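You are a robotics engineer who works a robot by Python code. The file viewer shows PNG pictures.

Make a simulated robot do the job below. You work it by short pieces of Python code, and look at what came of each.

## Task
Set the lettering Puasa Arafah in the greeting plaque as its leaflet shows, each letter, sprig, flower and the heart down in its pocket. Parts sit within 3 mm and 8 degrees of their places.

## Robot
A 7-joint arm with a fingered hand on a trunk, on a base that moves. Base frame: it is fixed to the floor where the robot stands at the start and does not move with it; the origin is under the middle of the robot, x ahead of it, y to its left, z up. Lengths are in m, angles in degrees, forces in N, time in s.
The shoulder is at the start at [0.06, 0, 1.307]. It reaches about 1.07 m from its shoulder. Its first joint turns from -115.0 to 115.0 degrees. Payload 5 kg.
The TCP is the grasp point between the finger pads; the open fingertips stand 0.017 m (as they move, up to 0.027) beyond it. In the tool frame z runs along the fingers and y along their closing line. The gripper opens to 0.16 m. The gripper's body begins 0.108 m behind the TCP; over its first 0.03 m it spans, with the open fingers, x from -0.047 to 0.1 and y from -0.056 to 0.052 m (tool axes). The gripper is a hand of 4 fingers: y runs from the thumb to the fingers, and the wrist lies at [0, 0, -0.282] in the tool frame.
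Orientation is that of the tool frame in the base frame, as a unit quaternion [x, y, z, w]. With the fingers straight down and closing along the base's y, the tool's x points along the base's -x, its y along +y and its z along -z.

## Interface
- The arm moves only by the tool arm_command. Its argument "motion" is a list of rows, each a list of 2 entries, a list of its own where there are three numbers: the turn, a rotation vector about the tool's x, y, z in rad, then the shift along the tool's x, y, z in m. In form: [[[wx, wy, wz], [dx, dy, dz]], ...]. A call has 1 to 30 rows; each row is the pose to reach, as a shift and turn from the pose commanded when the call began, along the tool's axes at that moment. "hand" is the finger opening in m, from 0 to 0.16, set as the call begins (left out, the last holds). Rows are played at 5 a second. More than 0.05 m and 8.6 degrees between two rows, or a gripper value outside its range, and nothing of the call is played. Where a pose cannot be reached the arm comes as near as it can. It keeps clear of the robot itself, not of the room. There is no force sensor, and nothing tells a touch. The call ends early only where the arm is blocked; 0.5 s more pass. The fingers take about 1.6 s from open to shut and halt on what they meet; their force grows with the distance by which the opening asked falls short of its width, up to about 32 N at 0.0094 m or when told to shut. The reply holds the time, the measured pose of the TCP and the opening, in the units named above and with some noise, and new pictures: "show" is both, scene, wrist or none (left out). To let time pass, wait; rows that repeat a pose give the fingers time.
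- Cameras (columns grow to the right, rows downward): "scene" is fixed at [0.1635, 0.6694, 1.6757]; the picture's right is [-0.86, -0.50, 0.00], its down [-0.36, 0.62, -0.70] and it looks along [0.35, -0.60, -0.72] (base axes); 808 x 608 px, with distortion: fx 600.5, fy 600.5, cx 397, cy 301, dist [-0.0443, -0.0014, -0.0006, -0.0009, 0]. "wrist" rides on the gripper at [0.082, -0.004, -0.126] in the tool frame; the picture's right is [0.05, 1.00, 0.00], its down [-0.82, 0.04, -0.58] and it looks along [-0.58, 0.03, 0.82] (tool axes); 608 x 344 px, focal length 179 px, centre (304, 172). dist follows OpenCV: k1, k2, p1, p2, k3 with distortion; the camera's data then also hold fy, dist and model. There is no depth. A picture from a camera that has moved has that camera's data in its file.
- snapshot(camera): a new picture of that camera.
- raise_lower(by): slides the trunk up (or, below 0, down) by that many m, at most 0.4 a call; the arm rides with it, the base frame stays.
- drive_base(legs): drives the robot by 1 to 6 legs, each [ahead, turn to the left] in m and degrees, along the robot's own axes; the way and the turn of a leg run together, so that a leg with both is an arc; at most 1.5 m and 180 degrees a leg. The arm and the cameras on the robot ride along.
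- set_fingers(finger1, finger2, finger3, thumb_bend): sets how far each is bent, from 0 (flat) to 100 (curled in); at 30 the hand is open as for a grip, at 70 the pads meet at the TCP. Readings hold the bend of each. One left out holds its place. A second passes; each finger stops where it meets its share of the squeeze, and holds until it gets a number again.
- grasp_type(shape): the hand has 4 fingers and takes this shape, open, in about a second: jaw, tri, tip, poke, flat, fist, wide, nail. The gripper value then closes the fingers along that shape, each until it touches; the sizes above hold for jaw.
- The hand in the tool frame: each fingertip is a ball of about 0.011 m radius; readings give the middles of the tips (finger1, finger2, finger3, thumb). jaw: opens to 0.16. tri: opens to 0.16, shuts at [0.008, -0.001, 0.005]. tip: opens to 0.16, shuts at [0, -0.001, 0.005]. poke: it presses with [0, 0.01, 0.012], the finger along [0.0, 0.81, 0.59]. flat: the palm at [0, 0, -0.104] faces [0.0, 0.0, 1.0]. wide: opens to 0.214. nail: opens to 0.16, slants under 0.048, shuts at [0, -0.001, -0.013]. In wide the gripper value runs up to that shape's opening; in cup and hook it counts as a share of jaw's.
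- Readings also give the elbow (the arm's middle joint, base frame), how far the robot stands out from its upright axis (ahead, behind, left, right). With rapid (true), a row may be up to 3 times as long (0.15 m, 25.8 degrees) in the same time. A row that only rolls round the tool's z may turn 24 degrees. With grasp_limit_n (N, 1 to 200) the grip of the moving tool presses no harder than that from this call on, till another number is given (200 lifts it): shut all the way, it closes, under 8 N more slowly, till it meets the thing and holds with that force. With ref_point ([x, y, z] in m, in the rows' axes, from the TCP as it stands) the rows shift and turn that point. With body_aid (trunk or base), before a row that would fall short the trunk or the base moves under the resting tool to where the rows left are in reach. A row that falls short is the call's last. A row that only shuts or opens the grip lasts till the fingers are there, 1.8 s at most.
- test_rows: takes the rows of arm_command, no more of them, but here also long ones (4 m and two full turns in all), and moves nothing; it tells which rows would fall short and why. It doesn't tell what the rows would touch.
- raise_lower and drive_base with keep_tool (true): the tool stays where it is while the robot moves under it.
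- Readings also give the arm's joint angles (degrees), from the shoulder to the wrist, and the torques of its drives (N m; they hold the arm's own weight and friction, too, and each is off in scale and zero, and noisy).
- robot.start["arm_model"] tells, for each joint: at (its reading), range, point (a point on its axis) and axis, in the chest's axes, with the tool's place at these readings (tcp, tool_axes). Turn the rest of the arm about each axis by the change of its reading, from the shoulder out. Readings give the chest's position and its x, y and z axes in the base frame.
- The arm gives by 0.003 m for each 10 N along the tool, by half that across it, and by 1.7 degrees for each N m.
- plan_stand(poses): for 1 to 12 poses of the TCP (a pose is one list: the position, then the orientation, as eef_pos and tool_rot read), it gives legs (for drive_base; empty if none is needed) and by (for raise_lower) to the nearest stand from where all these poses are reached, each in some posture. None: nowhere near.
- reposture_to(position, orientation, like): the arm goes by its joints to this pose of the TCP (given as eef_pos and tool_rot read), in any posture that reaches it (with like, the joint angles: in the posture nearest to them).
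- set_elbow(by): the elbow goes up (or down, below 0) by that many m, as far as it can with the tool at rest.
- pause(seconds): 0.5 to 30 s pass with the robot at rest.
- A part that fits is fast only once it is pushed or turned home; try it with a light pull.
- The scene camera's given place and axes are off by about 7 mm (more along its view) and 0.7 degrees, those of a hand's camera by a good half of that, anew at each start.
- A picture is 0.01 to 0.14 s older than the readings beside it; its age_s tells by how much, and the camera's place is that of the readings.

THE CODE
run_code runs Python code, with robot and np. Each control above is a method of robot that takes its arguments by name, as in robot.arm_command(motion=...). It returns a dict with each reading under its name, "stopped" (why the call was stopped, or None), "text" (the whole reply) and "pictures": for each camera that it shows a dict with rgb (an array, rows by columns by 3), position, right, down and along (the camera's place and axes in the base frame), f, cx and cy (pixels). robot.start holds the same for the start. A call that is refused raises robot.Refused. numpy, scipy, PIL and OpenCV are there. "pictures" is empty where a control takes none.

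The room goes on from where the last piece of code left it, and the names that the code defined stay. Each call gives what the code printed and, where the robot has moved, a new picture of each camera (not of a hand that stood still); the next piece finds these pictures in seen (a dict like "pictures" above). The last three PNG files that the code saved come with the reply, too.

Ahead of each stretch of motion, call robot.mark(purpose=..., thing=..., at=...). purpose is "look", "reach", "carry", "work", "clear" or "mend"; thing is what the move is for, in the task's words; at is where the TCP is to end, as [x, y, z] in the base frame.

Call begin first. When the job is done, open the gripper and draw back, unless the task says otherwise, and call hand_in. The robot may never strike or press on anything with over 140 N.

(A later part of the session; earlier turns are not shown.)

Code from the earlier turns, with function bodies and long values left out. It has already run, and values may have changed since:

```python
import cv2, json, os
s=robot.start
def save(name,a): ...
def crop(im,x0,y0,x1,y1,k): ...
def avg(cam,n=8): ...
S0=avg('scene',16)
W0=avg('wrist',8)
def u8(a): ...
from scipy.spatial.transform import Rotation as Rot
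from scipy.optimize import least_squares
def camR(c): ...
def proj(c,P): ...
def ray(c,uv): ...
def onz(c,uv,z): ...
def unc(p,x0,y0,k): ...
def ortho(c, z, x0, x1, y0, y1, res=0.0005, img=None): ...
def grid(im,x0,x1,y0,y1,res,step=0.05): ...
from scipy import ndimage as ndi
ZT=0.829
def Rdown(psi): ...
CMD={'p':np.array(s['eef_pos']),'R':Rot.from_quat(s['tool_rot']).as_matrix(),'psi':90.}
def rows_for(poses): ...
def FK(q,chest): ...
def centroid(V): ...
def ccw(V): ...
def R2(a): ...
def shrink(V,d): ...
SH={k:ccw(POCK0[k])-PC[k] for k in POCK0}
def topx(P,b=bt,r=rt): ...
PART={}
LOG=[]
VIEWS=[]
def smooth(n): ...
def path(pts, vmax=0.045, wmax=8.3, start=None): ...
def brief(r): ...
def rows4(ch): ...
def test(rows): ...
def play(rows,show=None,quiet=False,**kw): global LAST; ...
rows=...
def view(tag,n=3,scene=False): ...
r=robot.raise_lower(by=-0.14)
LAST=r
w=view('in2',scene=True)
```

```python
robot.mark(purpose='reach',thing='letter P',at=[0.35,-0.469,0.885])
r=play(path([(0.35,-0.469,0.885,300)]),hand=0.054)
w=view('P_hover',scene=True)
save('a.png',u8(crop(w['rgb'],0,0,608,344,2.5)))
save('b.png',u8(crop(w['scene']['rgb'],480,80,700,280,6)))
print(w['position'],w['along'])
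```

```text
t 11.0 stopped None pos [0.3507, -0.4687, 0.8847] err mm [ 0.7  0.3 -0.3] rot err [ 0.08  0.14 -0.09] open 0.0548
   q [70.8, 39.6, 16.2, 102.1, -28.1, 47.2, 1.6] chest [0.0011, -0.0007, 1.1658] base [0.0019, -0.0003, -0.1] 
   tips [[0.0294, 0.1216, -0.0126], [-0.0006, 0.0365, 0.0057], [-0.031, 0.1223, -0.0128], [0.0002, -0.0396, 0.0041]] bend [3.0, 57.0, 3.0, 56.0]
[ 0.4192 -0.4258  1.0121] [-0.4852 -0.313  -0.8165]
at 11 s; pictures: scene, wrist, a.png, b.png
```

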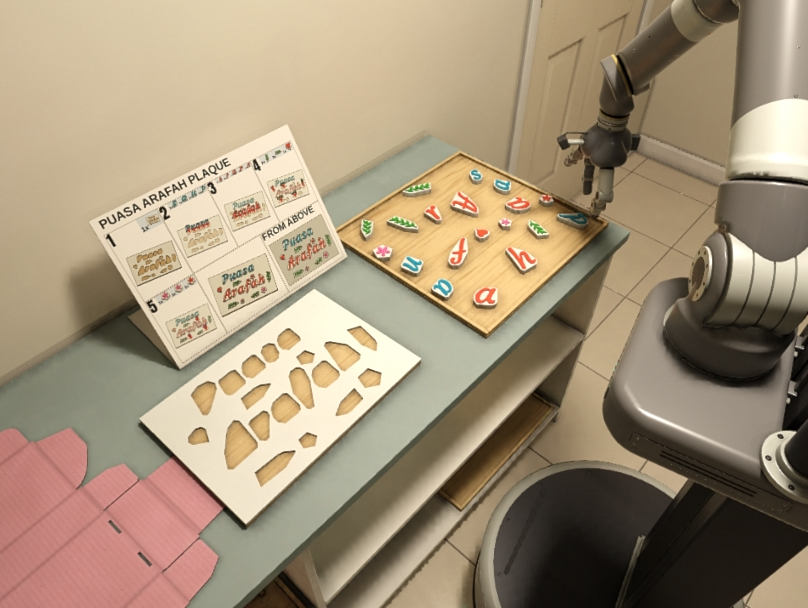

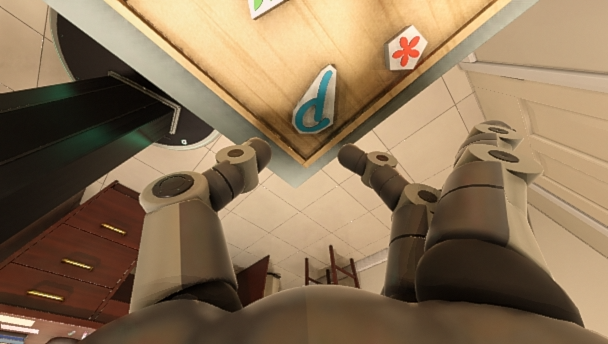

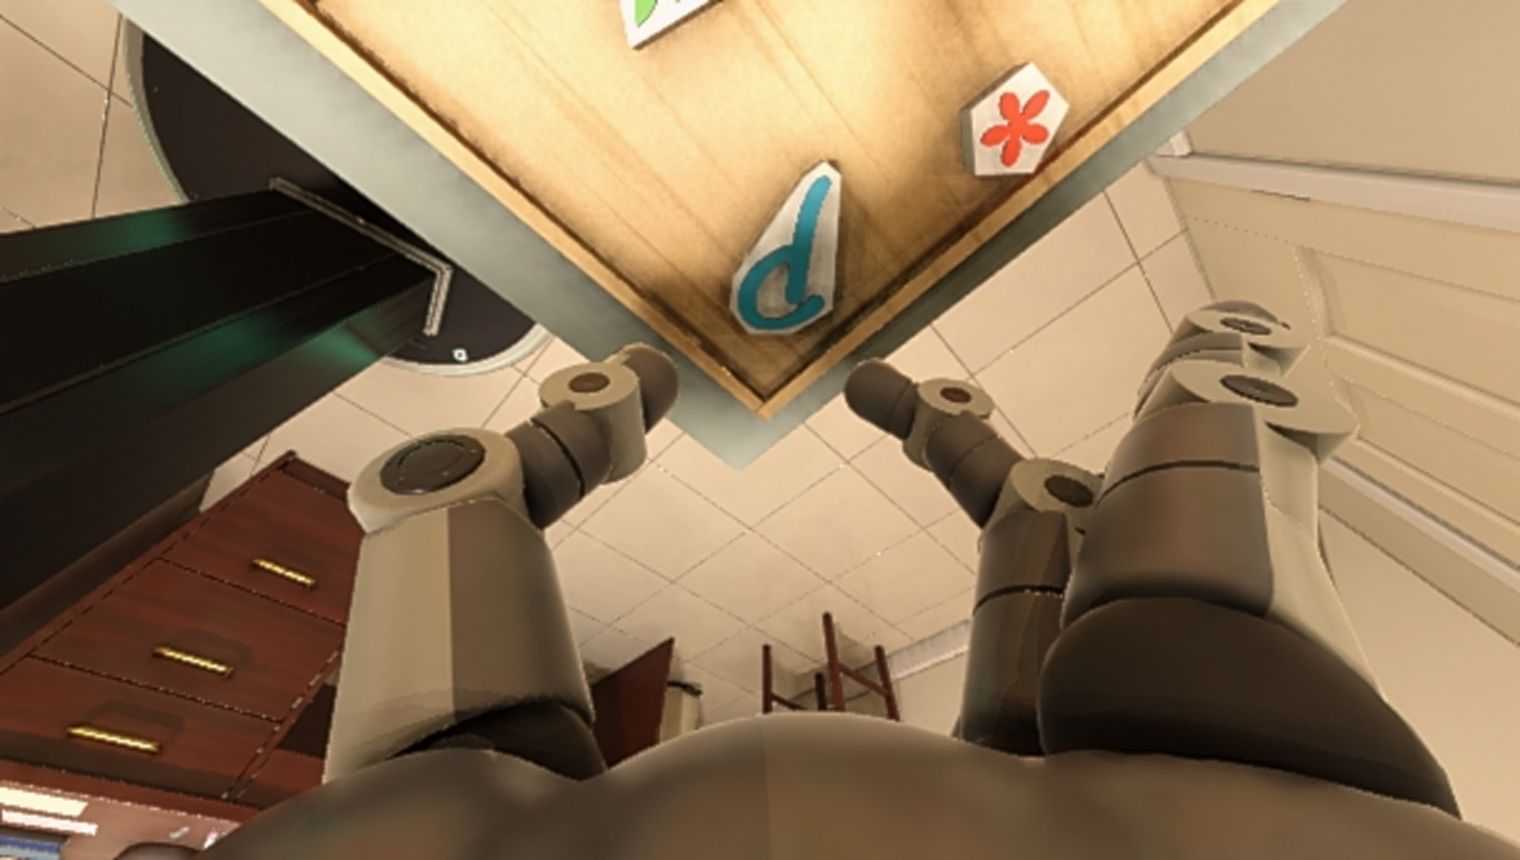

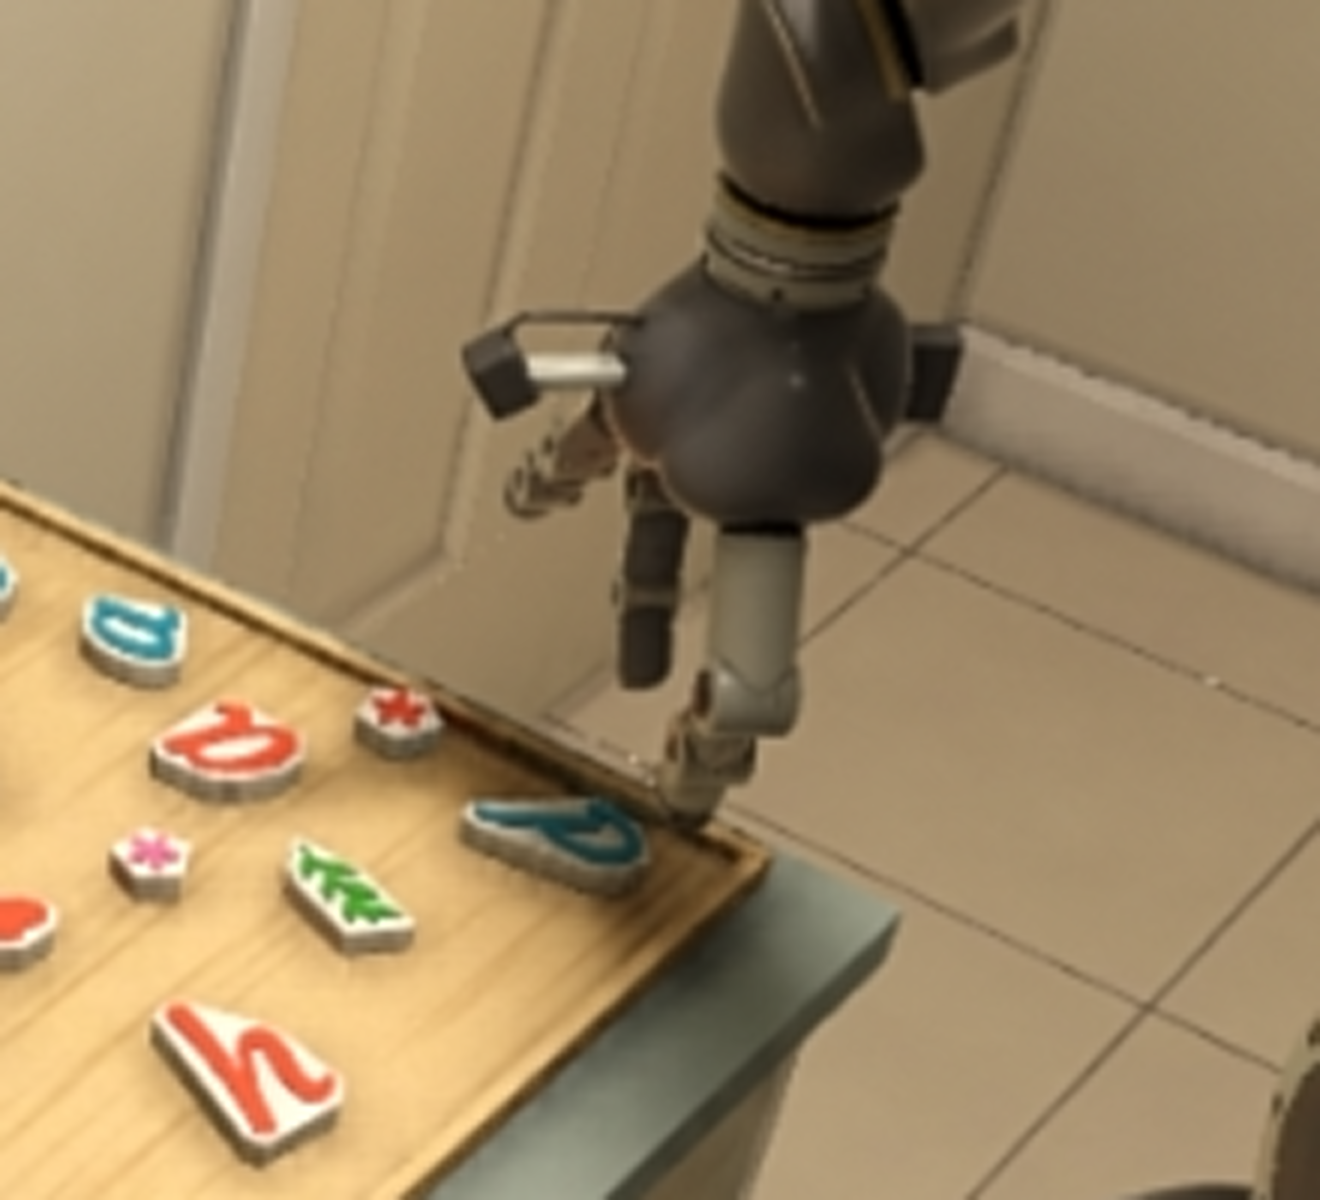

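```python
for w in VIEWS:
    rd=w['read']; R=Rot.from_quat(rd['tool_rot']).as_matrix(); p=np.array(rd['eef_pos'])
    print(w['tag'],(R.T@(w['position']-p)*1000).round(1),np.degrees(Rot.from_matrix(R.T@camR(w)).as_rotvec()).round(2), rd['tool_rot'])
    pf,Rf,_=FK(rd['joint angles'],np.array(rd['chest position'])); print('    fk diff',((pf-p)*1000).round(1),np.degrees(Rot.from_matrix(Rf@R.T).as_rotvec()).round(2))
for i in range(3):
    q=robot.snapshot(camera='wrist')['pictures']['wrist']; print(q['position'],q['along'],q['age_s'])
ims=[]
for c in [S0]+VIEWS:
    ims.append(u8(ortho(c,ZT,0.27,0.57,-0.57,-0.33,0.0005)))
save('a.png',np.vstack([np.hstack(ims[:3]),np.hstack(ims[3:]+[ims[0]*0])]))
w=VIEWS[-1]
save('b.png',u8(crop(w['rgb'],230,50,400,190,9)))
```

```text
start [  82.2   -4.5 -124.7] [-28.08 -26.86  84.03] [0.0, 1.0, 0.0, 0.0]
    fk diff [0.5 0.2 0.2] [-0.04  0.    0.07]
in1 [  80.6   -3.7 -127. ] [-28.18 -26.73  84.09] [0.844, -0.536, -0.002, -0.001]
    fk diff [-1.5  1.   0.9] [-0.02  0.06 -0.02]
in2 [  81.7   -3.7 -126.3] [-28.1  -26.75  84.06] [0.843, -0.537, -0.002, -0.001]
    fk diff [ 1.3  1.  -1.2] [ 0.03 -0.03  0.04]
P_hover [  80.6   -3.3 -127.5] [-28.13 -26.59  84.01] [0.966, 0.258, -0.001, -0.001]
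    fk diff [ 1.6 -0.5 -0.6] [-0.01 -0.17  0.11]
[ 0.4192 -0.4258  1.0121] [-0.4852 -0.313  -0.8165] 0.03
[ 0.4192 -0.4258  1.0121] [-0.4852 -0.313  -0.8165] 0.03
[ 0.4192 -0.4258  1.0121] [-0.4852 -0.313  -0.8165] 0.03
at 11 s; pictures: a.png, b.png
```

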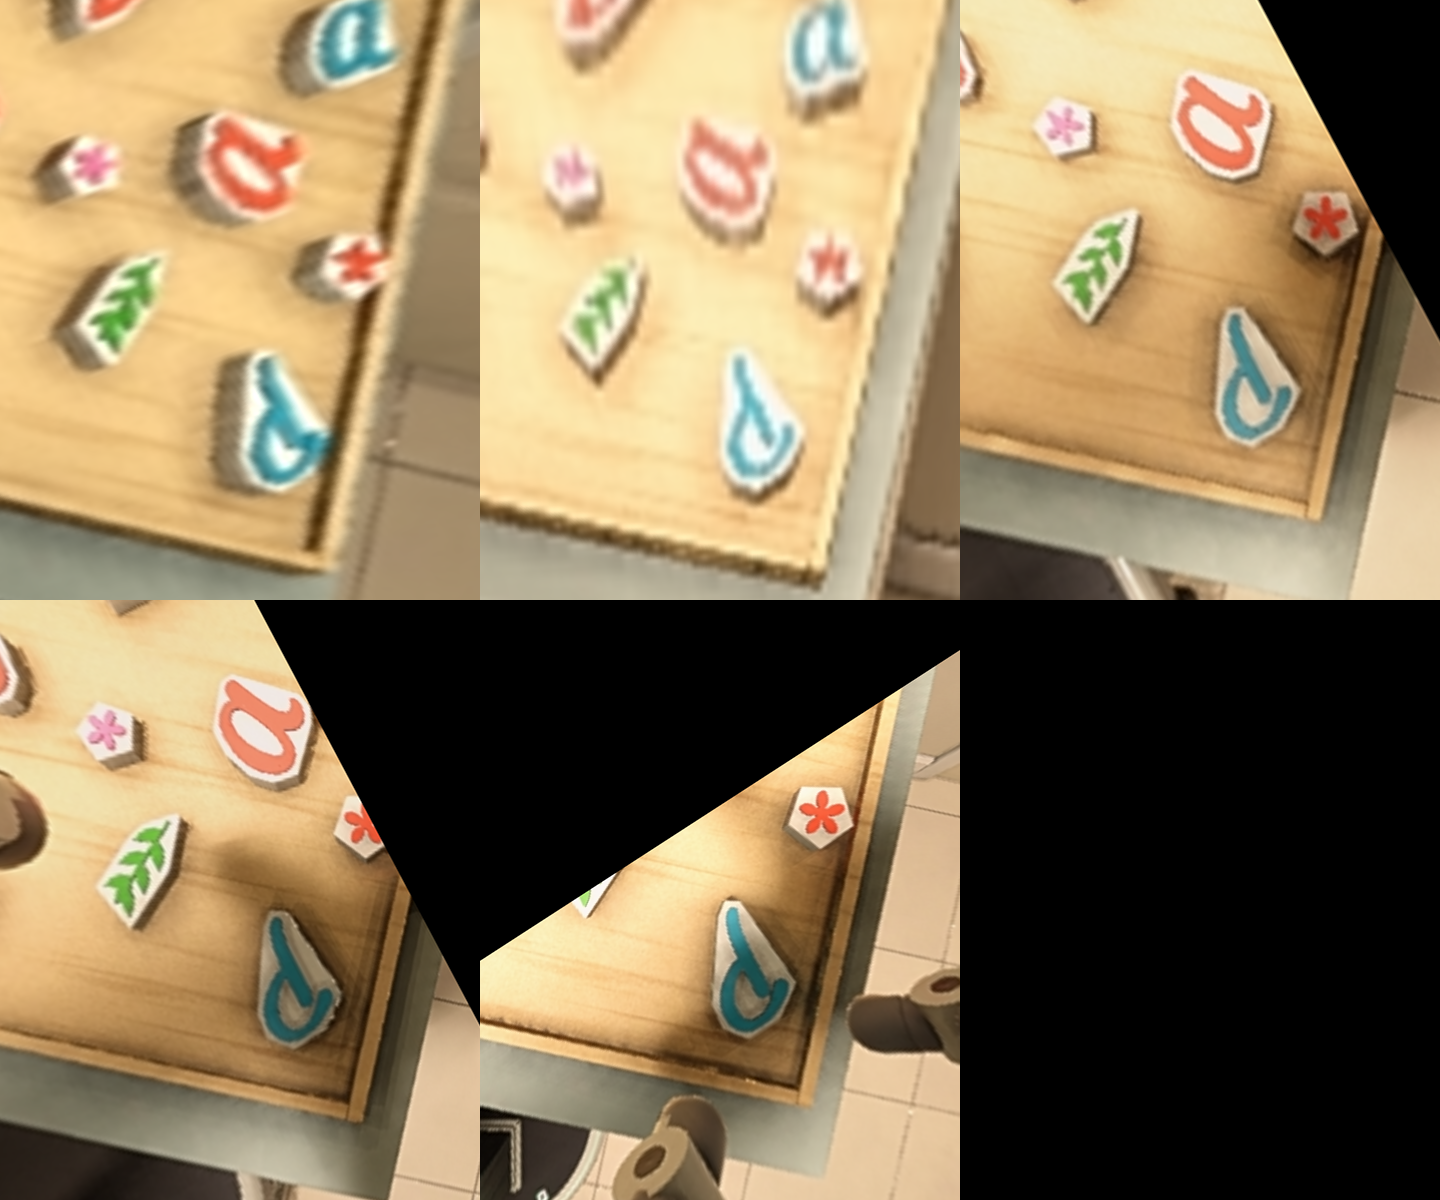

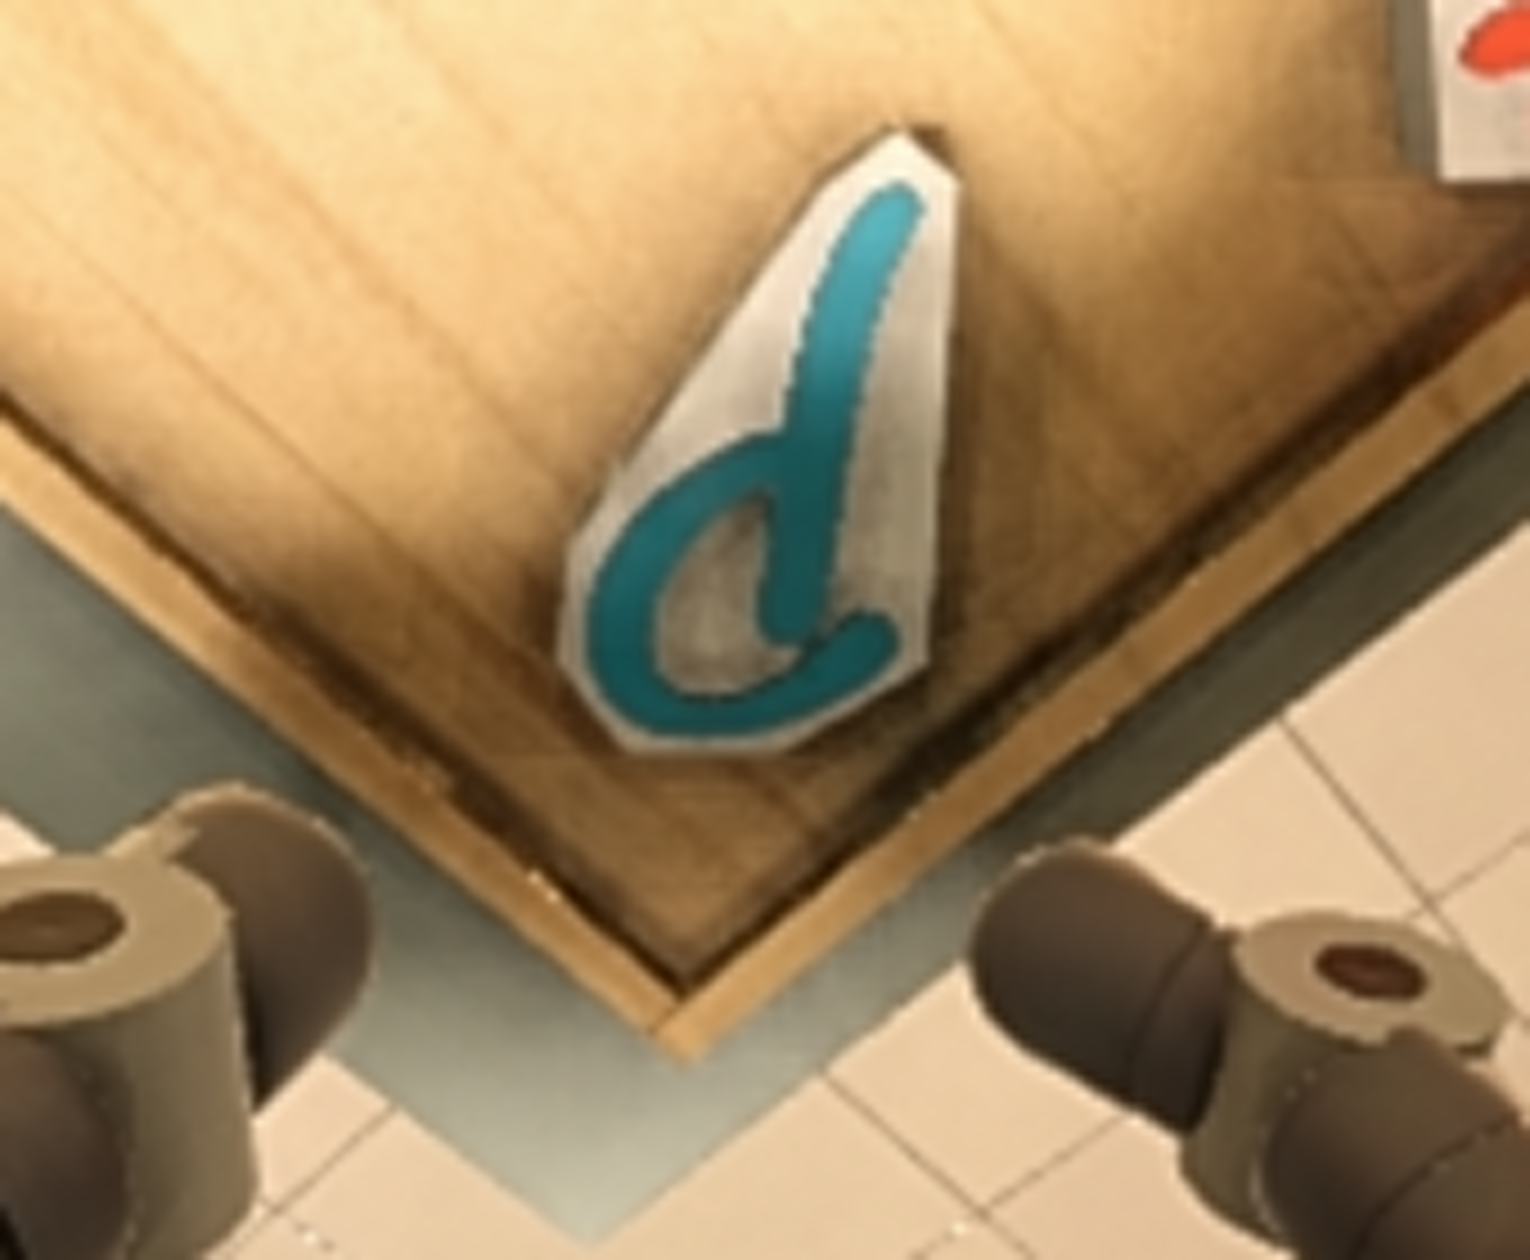

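```python
import copy
def tool_of(w):
    # nominal tool pose belonging to a wrist picture (from its given camera pose)
    Rt=camR(w)@RC0.T; return w['position']-Rt@TC0,Rt
RC0=Rot.from_rotvec(np.radians([-28.12,-26.73,84.05])).as_matrix(); TC0=np.array([0.0815,-0.0039,-0.1262])
def mkcam(c,pos,R):
    d={k:c[k] for k in('rgb','f','cx','cy')}; d['dist']=c.get('dist'); d.update(position=np.array(pos),right=R[:,0],down=R[:,1],along=R[:,2]); return d
CAL={'w':np.zeros(6),'s':np.zeros(6)}
def tool_prior(w):
    p,R=tool_of(w); rd=w['read']
    p=(p+np.array(rd['eef_pos'])+w['cmd'][0])/3
    return p,R
def wcam(w,dv=None,cal=None):
    cal=CAL['w'] if cal is None else cal; dv=w.get('dv',np.zeros(6)) if dv is None else dv
    if 'prior' not in w: w['prior']=tool_prior(w)
    p,R=w['prior']; p=p+dv[:3]; R=Rot.from_rotvec(dv[3:]).as_matrix()@R
    return mkcam(w,p+R@(TC0+cal[:3]),R@Rot.from_rotvec(cal[3:]).as_matrix()@RC0)
def wtool(w):
    p,R=w['prior']; dv=w.get('dv',np.zeros(6)); return p+dv[:3],Rot.from_rotvec(dv[3:]).as_matrix()@R
RS0=camR(S0)
def scam(c=None,cal=None):
    cal=CAL['s'] if cal is None else cal
    return mkcam(S0 if c is None else c,S0['position']+cal[:3],Rot.from_rotvec(cal[3:]).as_matrix()@RS0)
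def patch(c,xy,z,h=0.06,res=0.0004): return ortho(c,z,xy[0]-h+res/2,xy[0]+h,xy[1]-h+res/2,xy[1]+h,res)
def chroma(o): return ((o[...,0]-o[...,1])/(o[...,0]+o[...,1]+20)).astype(np.float32)
def polymask(V,xy,h=0.06,res=0.0004):
    n=int(round(2*h/res)); T=np.zeros((n,n),np.uint8)
    cv2.fillPoly(T,[np.round(np.c_[(xy[1]+h-V[:,1])/res,(xy[0]+h-V[:,0])/res]*16).astype(np.int32)],1,shift=4); return T
def partpoly(k,d=0.0015): return shrink(SH[k],d)@R2(PART[k][2]).T+PART[k][:2]
vis_in={'start':['P','flr','a4','a2','s','sp1','fls','heart','h','f','A','r','sp2','sp3','flb'],
 'in1':['P','flr','a4','sp1','fls','heart','f','A','r','sp3','sp4','flb','u'],
 'in2':['P','a4','sp1','fls','heart','f','flb','u'],'P_hover':['P','flr']}
OBS=[]
for it in range(3):
    OBS=[]; sc=scam()
    for k in PART:
        vs=[(i,w) for i,w in enumerate(VIEWS) if k in vis_in[w['tag']]]
        if not vs: continue
        xy=PART[k][:2]
        Ps=chroma(patch(sc,xy,ZT)); M=polymask(partpoly(k,0.002),xy)
        OBS.append((-1,k,proj(sc,np.r_[xy,ZT]),0.25))
        for i,w in vs:
            c=wcam(w); Pw=cv2.GaussianBlur(chroma(patch(c,xy,ZT)),(0,0),1 if i==0 else 3.5)
            m=20; rr=cv2.matchTemplate(Pw,Ps[m:-m,m:-m],cv2.TM_CCOEFF_NORMED,mask=M[m:-m,m:-m].astype(np.float32))
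            _,mx,_,(a,b_)=cv2.minMaxLoc(np.nan_to_num(rr))
            if min(a,b_)==0 or max(a,b_)==2*m: continue
            pa=lambda l,c0,r_:(l-r_)/(2*(l-2*c0+r_))
            d=np.array([b_+pa(*rr[b_-1:b_+2,a])-m,a+pa(*rr[b_,a-1:a+2])-m])*-0.0004
            OBS.append((i,k,proj(c,np.r_[xy+d,ZT]),0.3))
    keys=sorted({o[1] for o in OBS}); nv=len(VIEWS)
    def f(x):
        cw,cs,z=x[:6],x[6:12],x[12]; dv=x[13:13+6*nv].reshape(-1,6); pp=dict(zip(keys,x[13+6*nv:].reshape(-1,2)))
        cams=[wcam(w,dv[i],cw) for i,w in enumerate(VIEWS)]+[scam(None,cs)]
        r=[(proj(cams[i],np.r_[pp[k],z])-uv)/sg for i,k,uv,sg in OBS]
        return np.r_[np.concatenate(r),cw/np.r_[[0.003]*3,[0.006]*3],cs/np.r_[[0.007]*3,[0.012]*3],(dv/np.r_[[0.0005]*3,[0.0015]*3]).ravel()]
    x0=np.r_[CAL['w'],CAL['s'],ZT,np.concatenate([w.get('dv',np.zeros(6)) for w in VIEWS]),np.concatenate([PART[k][:2] for k in keys])]
    so=least_squares(f,x0,loss='soft_l1',x_scale=0.001); x=so.x
    old={k:proj(sc,np.r_[PART[k][:2],ZT]) for k in PART}
    CAL['w'],CAL['s'],ZT=x[:6],x[6:12],x[12]
    for i,w in enumerate(VIEWS): w['dv']=x[13+6*i:19+6*i]
    for k in PART: PART[k][:2]=onz(scam(),old[k],ZT)[:2]
    sd=np.sqrt(np.diag(np.linalg.inv(so.jac.T@so.jac)))
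    print(len(OBS),'rms',np.sqrt(np.mean(so.fun[:2*len(OBS)]**2)).round(2),'ZT',ZT.round(4),sd[12].round(4),'w',(x[:3]*1000).round(1),np.degrees(x[3:6]).round(2),'s',(x[6:9]*1000).round(1),np.degrees(x[9:12]).round(2))
print((sd[:3]*1000).round(1),np.degrees(sd[3:6]).round(2))
for w in VIEWS: print(w['tag'],(w['dv'][:3]*1000).round(1),np.degrees(w['dv'][3:]).round(2))
ims=[u8(ortho(c,ZT,0.27,0.57,-0.57,-0.33,0.0005)) for c in [scam()]+[wcam(w) for w in VIEWS]]
ims.append(u8(np.mean(ims[:4],0)))
save('a.png',np.vstack([np.hstack(ims[:3]),np.hstack(ims[3:])]))
```

```text
38 rms 1.44 ZT 0.8198 0.0039 w [ 7.9 -5.8  0.3] [-0.62 -0.12  0.25] s [-0.2  2.2  1.7] [ 0.34 -0.33  0.01]
40 rms 1.37 ZT 0.8188 0.0042 w [ 6.9 -5.8 -0. ] [-0.55 -0.04  0.11] s [-3.5  4.   0. ] [ 0.27 -0.34  0.15]
39 rms 0.92 ZT 0.8206 0.0039 w [ 5.6 -6.5 -0.1] [-0.67 -0.01 -0.32] s [ 1.9  1.6 -0.4] [ 0.27 -0.23 -0.02]
[1.4 1.3 2.9] [0.16 0.14 0.41]
start [0.1 0.1 0. ] [ 0.04 -0.04 -0.87]
in1 [ 0.1 -0.   0.1] [-0.02 -0.01  0.3 ]
in2 [-0.  -0.3 -0. ] [-0.01 -0.    0.02]
P_hover [-0.2  0.2 -0.1] [0.01 0.01 0.  ]
at 11 s; pictures: a.png
```

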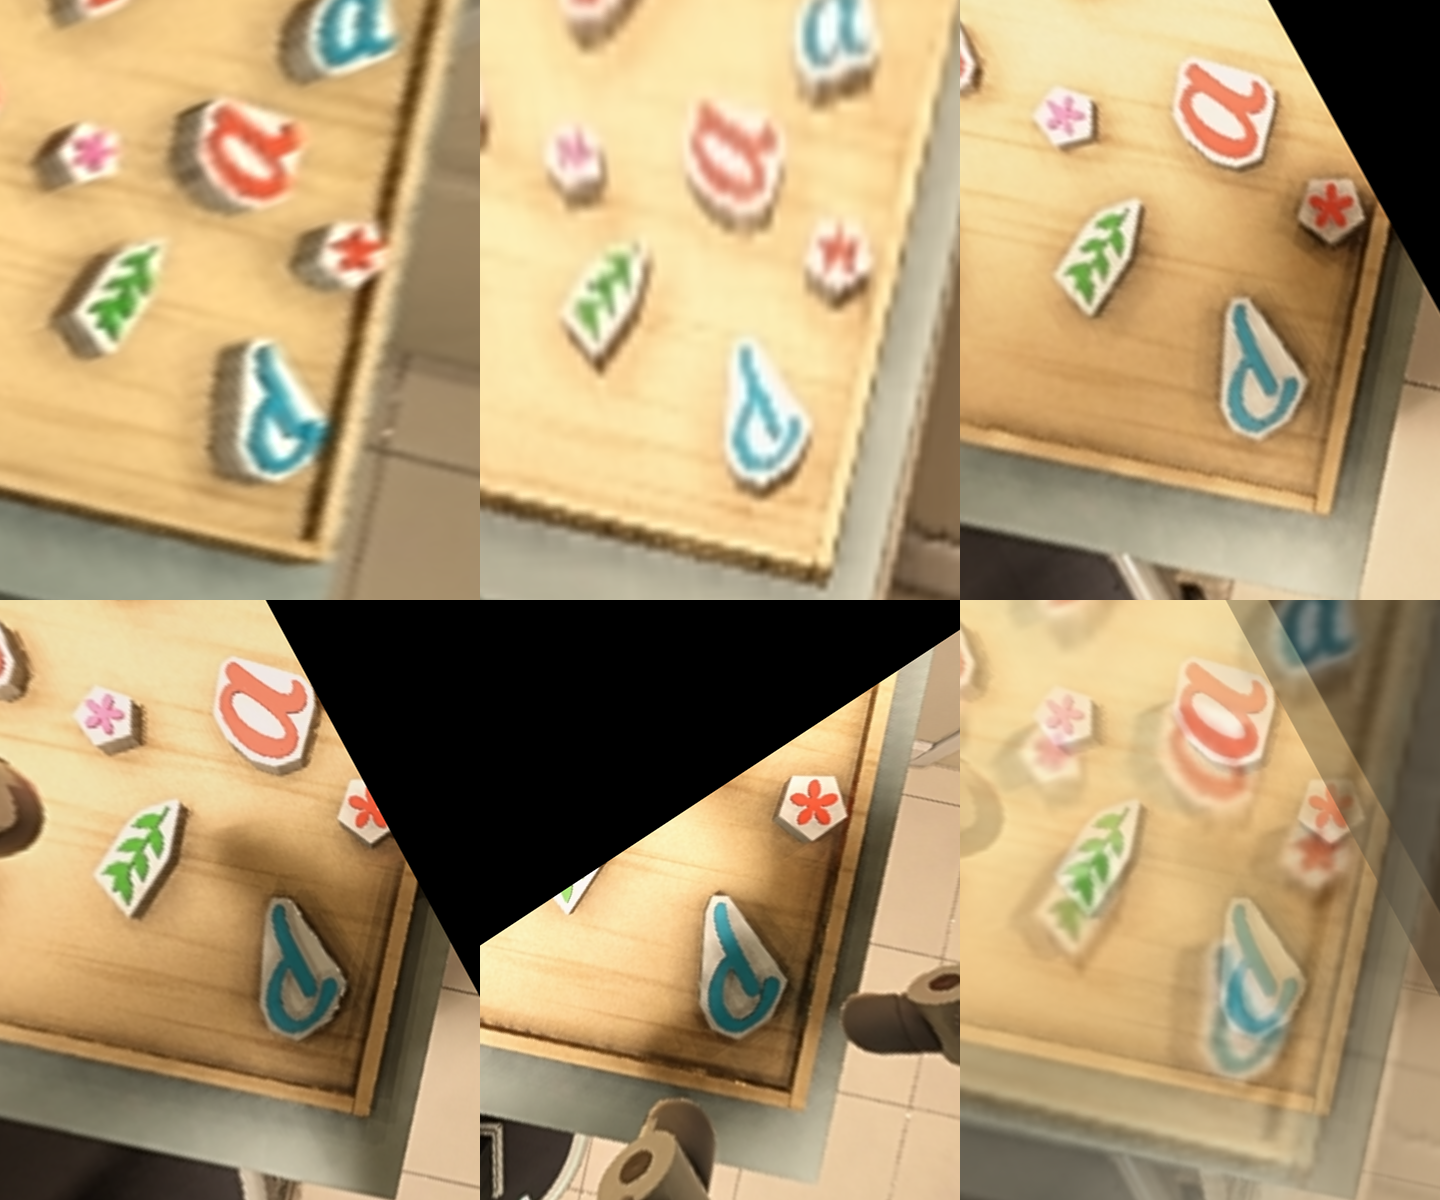

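```python
def measure_obs(m):
    OBS=[]; sc=scam()
    for k in PART:
        vs=[(i,w) for i,w in enumerate(VIEWS) if k in vis_in.get(w['tag'],[])]
        if not vs: continue
        xy=PART[k][:2]; h=0.09
        Ps=chroma(patch(sc,xy,ZT,h)); M=polymask(partpoly(k,0.002),xy,h)
        OBS.append((-1,k,proj(sc,np.r_[xy,ZT]),0.25))
        for i,w in vs:
            c=wcam(w); Pw=cv2.GaussianBlur(chroma(patch(c,xy,ZT,h)),(0,0),1 if i==0 else 3.5)
            rr=cv2.matchTemplate(Pw,Ps[m:-m,m:-m],cv2.TM_CCOEFF_NORMED,mask=M[m:-m,m:-m].astype(np.float32))
            rr=np.nan_to_num(rr,posinf=0,neginf=0); rr[rr>1]=0
            _,mx,_,(a,b_)=cv2.minMaxLoc(rr)
            if min(a,b_)==0 or max(a,b_)==2*m or mx<0.6: continue
            pa=lambda l,c0,r_:(l-r_)/(2*(l-2*c0+r_))
            d=np.array([b_+pa(*rr[b_-1:b_+2,a])-m,a+pa(*rr[b_,a-1:a+2])-m])*-0.0004
            OBS.append((i,k,proj(c,np.r_[xy+d,ZT]),0.3))
    return OBS
CAL={'w':np.zeros(6),'s':np.zeros(6)}
old={k:proj(scam(None,x[6:12]),np.r_[PART[k][:2],ZT]) for k in PART}
for w in VIEWS: w['dv']=np.zeros(6)
ZT=0.82
for k in PART: PART[k][:2]=onz(scam(),old[k],ZT)[:2]
for it,m in enumerate([70,40,15]):
    OBS=measure_obs(m); sc=scam()
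    keys=sorted({o[1] for o in OBS}); nv=len(VIEWS); no=2*len(OBS)
    def f2(x):
        r=f(x); r[:no]=np.sign(r[:no])*np.sqrt(2*4*(np.sqrt(1+(r[:no]/2)**2)-1)); return r
    x0=np.r_[CAL['w'],CAL['s'],ZT,np.concatenate([w.get('dv',np.zeros(6)) for w in VIEWS]),np.concatenate([PART[k][:2] for k in keys])]
    so=least_squares(f2,x0,x_scale=0.001); x=so.x
    CAL['w'],CAL['s'],ZT=x[:6],x[6:12],x[12]
    for i,w in enumerate(VIEWS): w['dv']=x[13+6*i:19+6*i]
    for k in PART: PART[k][:2]=onz(scam(),old[k],ZT)[:2]
    sd=np.sqrt(np.diag(np.linalg.inv(so.jac.T@so.jac)))
    print(len(OBS),'rms',np.sqrt(np.mean(so.fun[:no]**2)).round(2),'ZT',ZT.round(4),sd[12].round(4),'w',(x[:3]*1000).round(1),np.degrees(x[3:6]).round(2),'s',(x[6:9]*1000).round(1),np.degrees(x[9:12]).round(2))
print((sd[:3]*1000).round(1),np.degrees(sd[3:6]).round(2))
for w in VIEWS: print(w['tag'],(w['dv'][:3]*1000).round(1),np.degrees(w['dv'][3:]).round(2))
ims=[u8(ortho(c,ZT,0.27,0.57,-0.57,-0.33,0.0005)) for c in [scam()]+[wcam(w) for w in VIEWS]]
ims.append(u8(np.mean(ims[:4],0)))
save('a.png',np.vstack([np.hstack(ims[:3]),np.hstack(ims[3:])]))
```

```text
55 rms 0.29 ZT 0.8245 0.0032 w [-6.1 -1.4 -0.4] [-0.32 -0.31  0.24] s [ 0.7 -3.2 -2.1] [ 0.21 -0.32  0.64]
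55 rms 0.27 ZT 0.8243 0.0032 w [-6.1 -1.4 -0.4] [-0.32 -0.31  0.23] s [ 0.6 -2.5 -2.2] [ 0.2  -0.33  0.63]
55 rms 0.27 ZT 0.8243 0.0032 w [-6.  -1.4 -0.3] [-0.32 -0.31  0.23] s [ 0.8 -2.5 -2. ] [ 0.2  -0.32  0.63]
[0.8 0.7 2.8] [0.09 0.1  0.2 ]
start [-0. -0.  0.] [ 0.03 -0.   -0.03]
in1 [-0.1 -0.   0.1] [-0.    0.01  0.04]
in2 [ 0.1  0.2 -0. ] [ 0.   -0.01 -0.02]
P_hover [-0.  -0.1 -0.1] [-0.    0.01 -0.  ]
at 11 s; pictures: a.png
```

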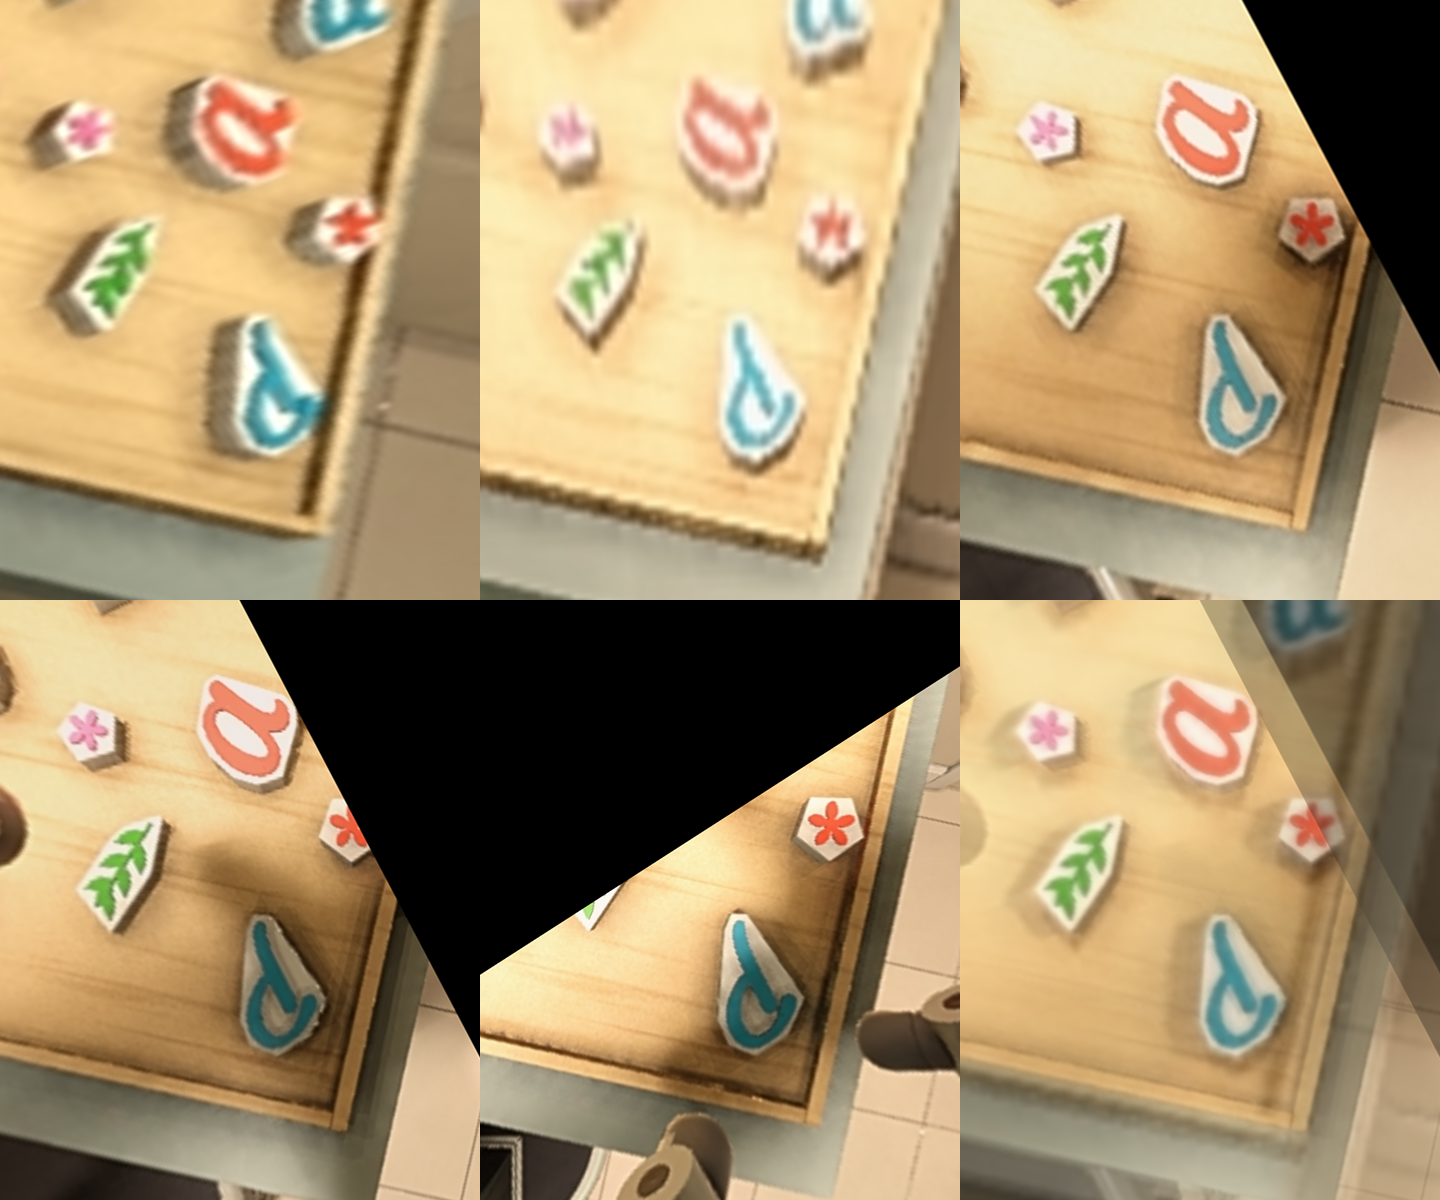

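```python
def toolcam(w,cal=None):
    cal=CAL['w'] if cal is None else cal
    return mkcam(w,TC0+cal[:3],Rot.from_rotvec(cal[3:]).as_matrix()@RC0)
def sph_outline(c,P,r,n=72):
    d=P-c['position']; D=np.linalg.norm(d); d/=D; u=np.cross(c['down'],d); u/=np.linalg.norm(u); v=np.cross(d,u)
    a=np.arange(n)*2*np.pi/n; s_=r/D
    return proj(c,c['position']+d*np.sqrt(1-s_*s_)+s_*(np.cos(a)[:,None]*u+np.sin(a)[:,None]*v))
def zoom(img,box,k):
    return u8(crop(img,*box,k)).copy()
def drawp(v,uv,box,k,col=(0,255,0),closed=True):
    p=(np.asarray(uv)-[box[0],box[1]]+0.5)*k-0.5
    cv2.polylines(v,[np.round(p*16).astype(np.int32)],closed,col,1,cv2.LINE_AA,4)
out=[]
for w in VIEWS[1:]:
    box=(160,120,440,200); v=zoom(w['rgb'],box,6)
    for j in(1,3): drawp(v,sph_outline(toolcam(w),np.array(w['read']['fingertips'][j]),0.011),box,6)
    out.append(v)
save('a.png',np.vstack(out))
```

```text
at 11 s; pictures: a.png
```

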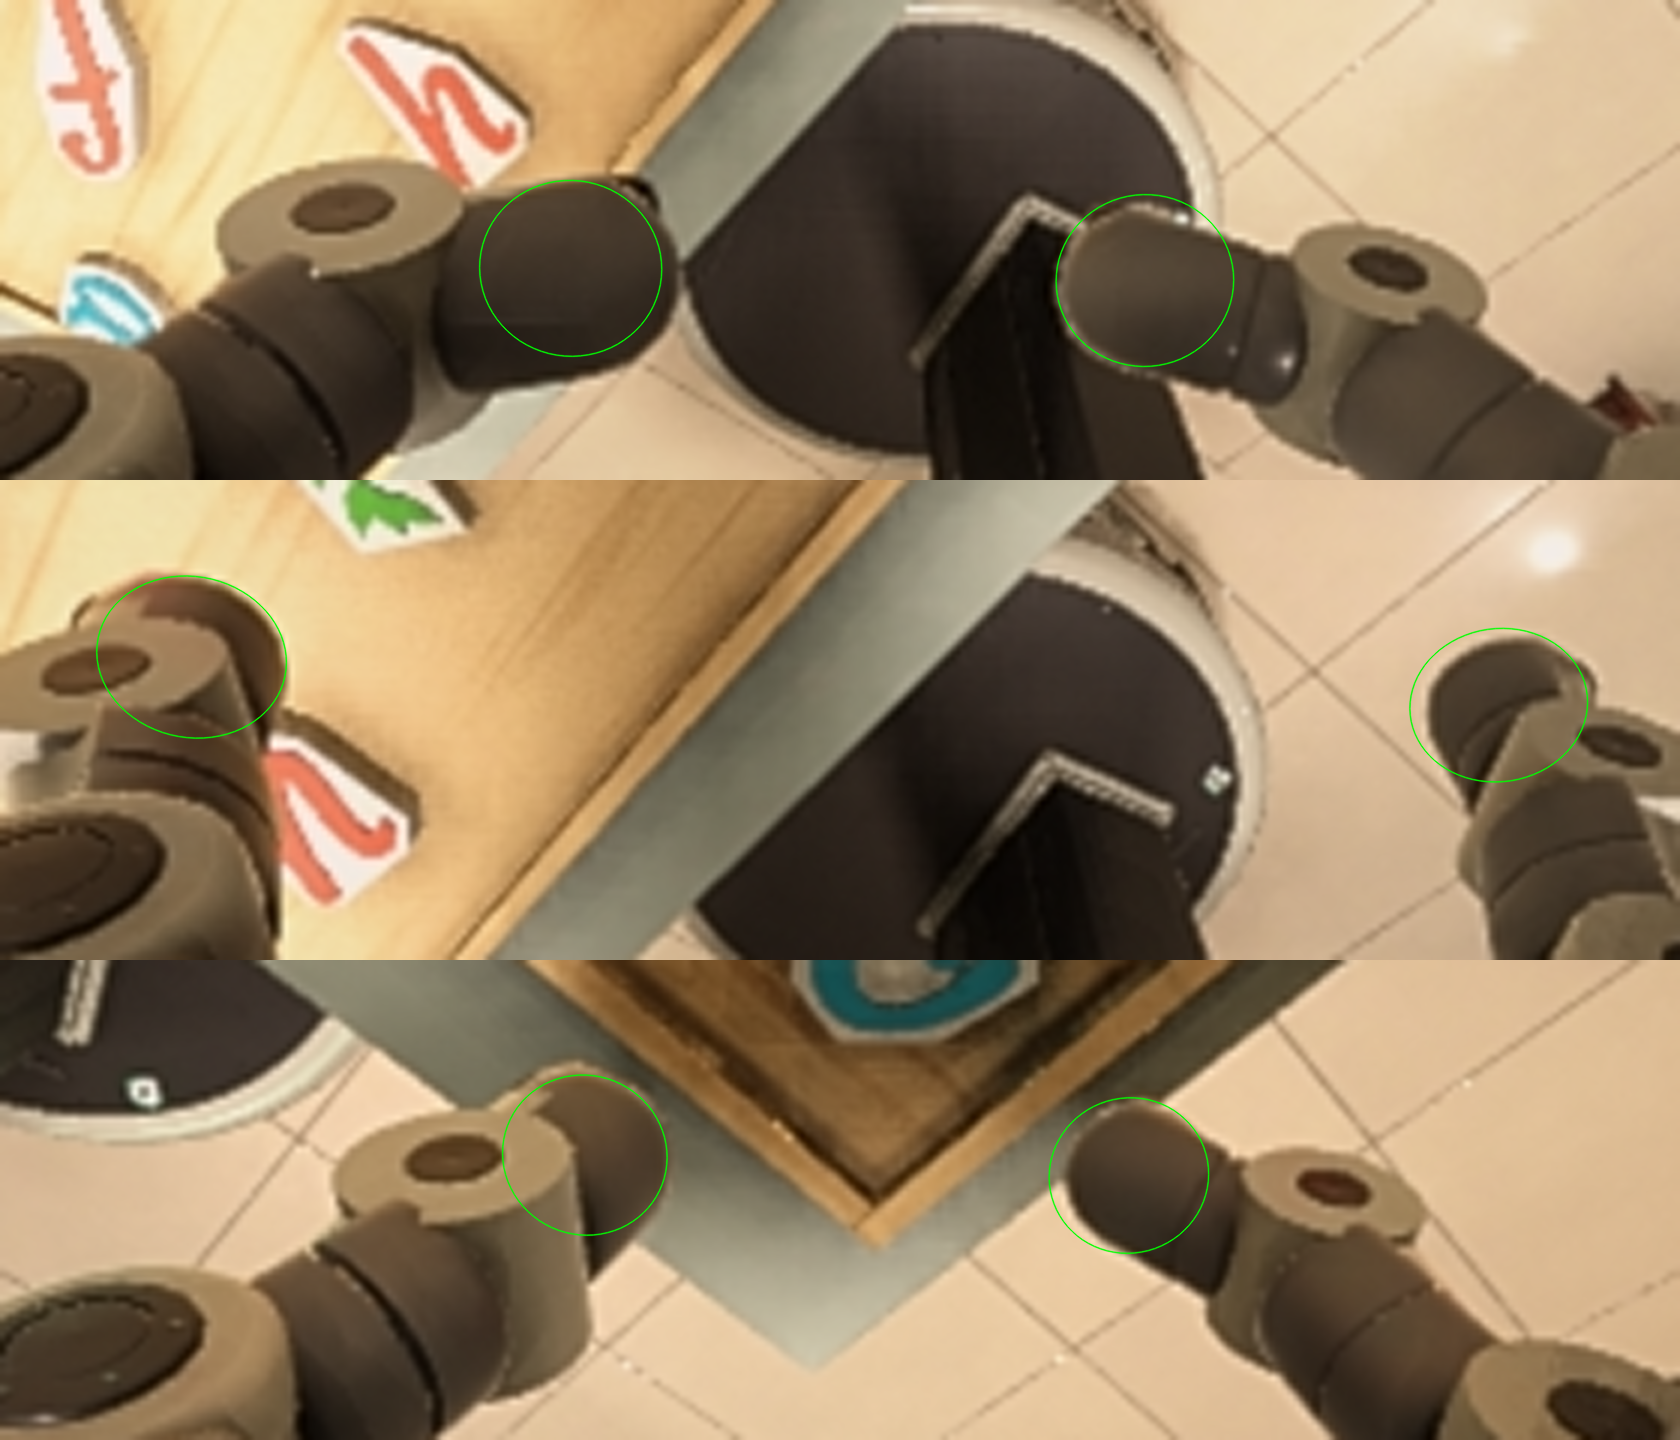

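```python
def samp(img,uv): return ndi.map_coordinates(img,[uv[...,1],uv[...,0]],order=3,mode='nearest',prefilter=False)
def spl(img): return ndi.spline_filter(img.astype(np.float64),3,mode='nearest')
def find_edge(S,uv,nrm,rad,pol,hw=0.6):
    # S: spline-filtered picture; pol=+1: rises along the normal
    t=np.arange(-rad,rad+1e-6,0.1); P=uv[:,None,:]+t[None,:,None]*nrm[:,None,:]
    g=(samp(S,P+hw*nrm[:,None,:])-samp(S,P-hw*nrm[:,None,:]))
    g=np.abs(g) if pol==0 else g*pol
    i=g.argmax(1); ok=(i>0)&(i<len(t)-1); i=np.clip(i,1,len(t)-2); j=np.arange(len(i))
    l,c0,r_=g[j,i-1],g[j,i],g[j,i+1]; d=np.clip((l-r_)/(2*(l-2*c0+r_)-1e-9),-1,1)
    return uv+(t[i]+0.1*d)[:,None]*nrm,c0,ok
def ball_pts(w,j,a0,a1,r):
    c=toolcam(w); P=np.array(w['read']['fingertips'][j]); o=sph_outline(c,P,r); cen=proj(c,P)
    n=o-cen; n/=np.linalg.norm(n,axis=1)[:,None]; a=np.degrees(np.arctan2(-n[:,1],n[:,0]))
    sel=((a-a0)%360)<=((a1-a0)%360)
    p,g,ok=find_edge(spl(w['rgb'].mean(2)),o[sel],n[sel],3.5,+1)
    return p[ok&(g>12)]
BALL=[(0,3,ball_pts(VIEWS[0],3,10,80,0.0125)),(1,3,ball_pts(VIEWS[1],3,-80,20,0.0125)),(1,1,ball_pts(VIEWS[1],1,170,260,0.0105)),(2,3,ball_pts(VIEWS[2],3,-10,90,0.0125)),(2,1,ball_pts(VIEWS[2],1,80,200,0.0105)),(3,3,ball_pts(VIEWS[3],3,-40,50,0.0125)),(3,1,ball_pts(VIEWS[3],1,160,250,0.0105))]
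def fb(y):
    x=y[:len(x0)]; rr=y[len(x0):len(x0)+2]; dn=y[len(x0)+2:].reshape(-1,3); out=[f2(x)]
    for (i,j,p),d in zip(BALL,dn):
        c=toolcam(VIEWS[i],x[:6]); P=np.array(VIEWS[i]['read']['fingertips'][j])+d-c['position']; ry=ray(c,p); ry/=np.linalg.norm(ry,axis=1)[:,None]
        out.append((np.linalg.norm(np.cross(ry,P),axis=1)-rr[j//3])/0.0004); out.append(d/0.0005)
    return np.concatenate(out)
x0=x.copy()
so=least_squares(fb,np.r_[x0,0.0105,0.0125,np.zeros(3*len(BALL))],x_scale=0.001); y=so.x; x=y[:len(x0)]
sd=np.sqrt(np.diag(np.linalg.inv(so.jac.T@so.jac)))
print('ZT',x[12].round(4),sd[12].round(4),'w',(x[:3]*1000).round(1),np.degrees(x[3:6]).round(2),'s',(x[6:9]*1000).round(1),np.degrees(x[9:12]).round(2),'radii',y[len(x0):len(x0)+2].round(4),[len(b[2]) for b in BALL])
print((y[len(x0)+2:].reshape(-1,3)*1000).round(1))
CAL['w'],CAL['s'],ZT=x[:6],x[6:12],x[12]
for i,w in enumerate(VIEWS): w['dv']=x[13+6*i:19+6*i]
for k in PART: PART[k][:2]=onz(scam(),old[k],ZT)[:2]
save('a.png',zoom(VIEWS[2]['rgb'],(110,0,350,140),7))
o=u8(ortho(wcam(VIEWS[3]),ZT,0.30,0.48,-0.54,-0.40,0.00015)); save('b.png',grid(o,0.30,0.48,-0.54,-0.40,0.00015,0.01))
```

```text
ZT 0.8223 0.0011 w [-6.5 -1.4  2. ] [-0.35 -0.28  0.3 ] s [ 1.6 -4.2 -4.7] [ 0.23 -0.33  0.59] radii [0.0096 0.0123] [14, 21, 19, 19, 24, 18, 19]
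[[ 0.5  0.   0.3]
 [-0.1  1.1  0.1]
 [-0.1 -0.4  0. ]
 [-0.4 -0.4 -0.4]
 [ 0.1 -0.1  0.1]
 [-0.2 -0.8 -0.2]
 [ 0.4  0.6  0.1]]
at 11 s; pictures: a.png, b.png
```

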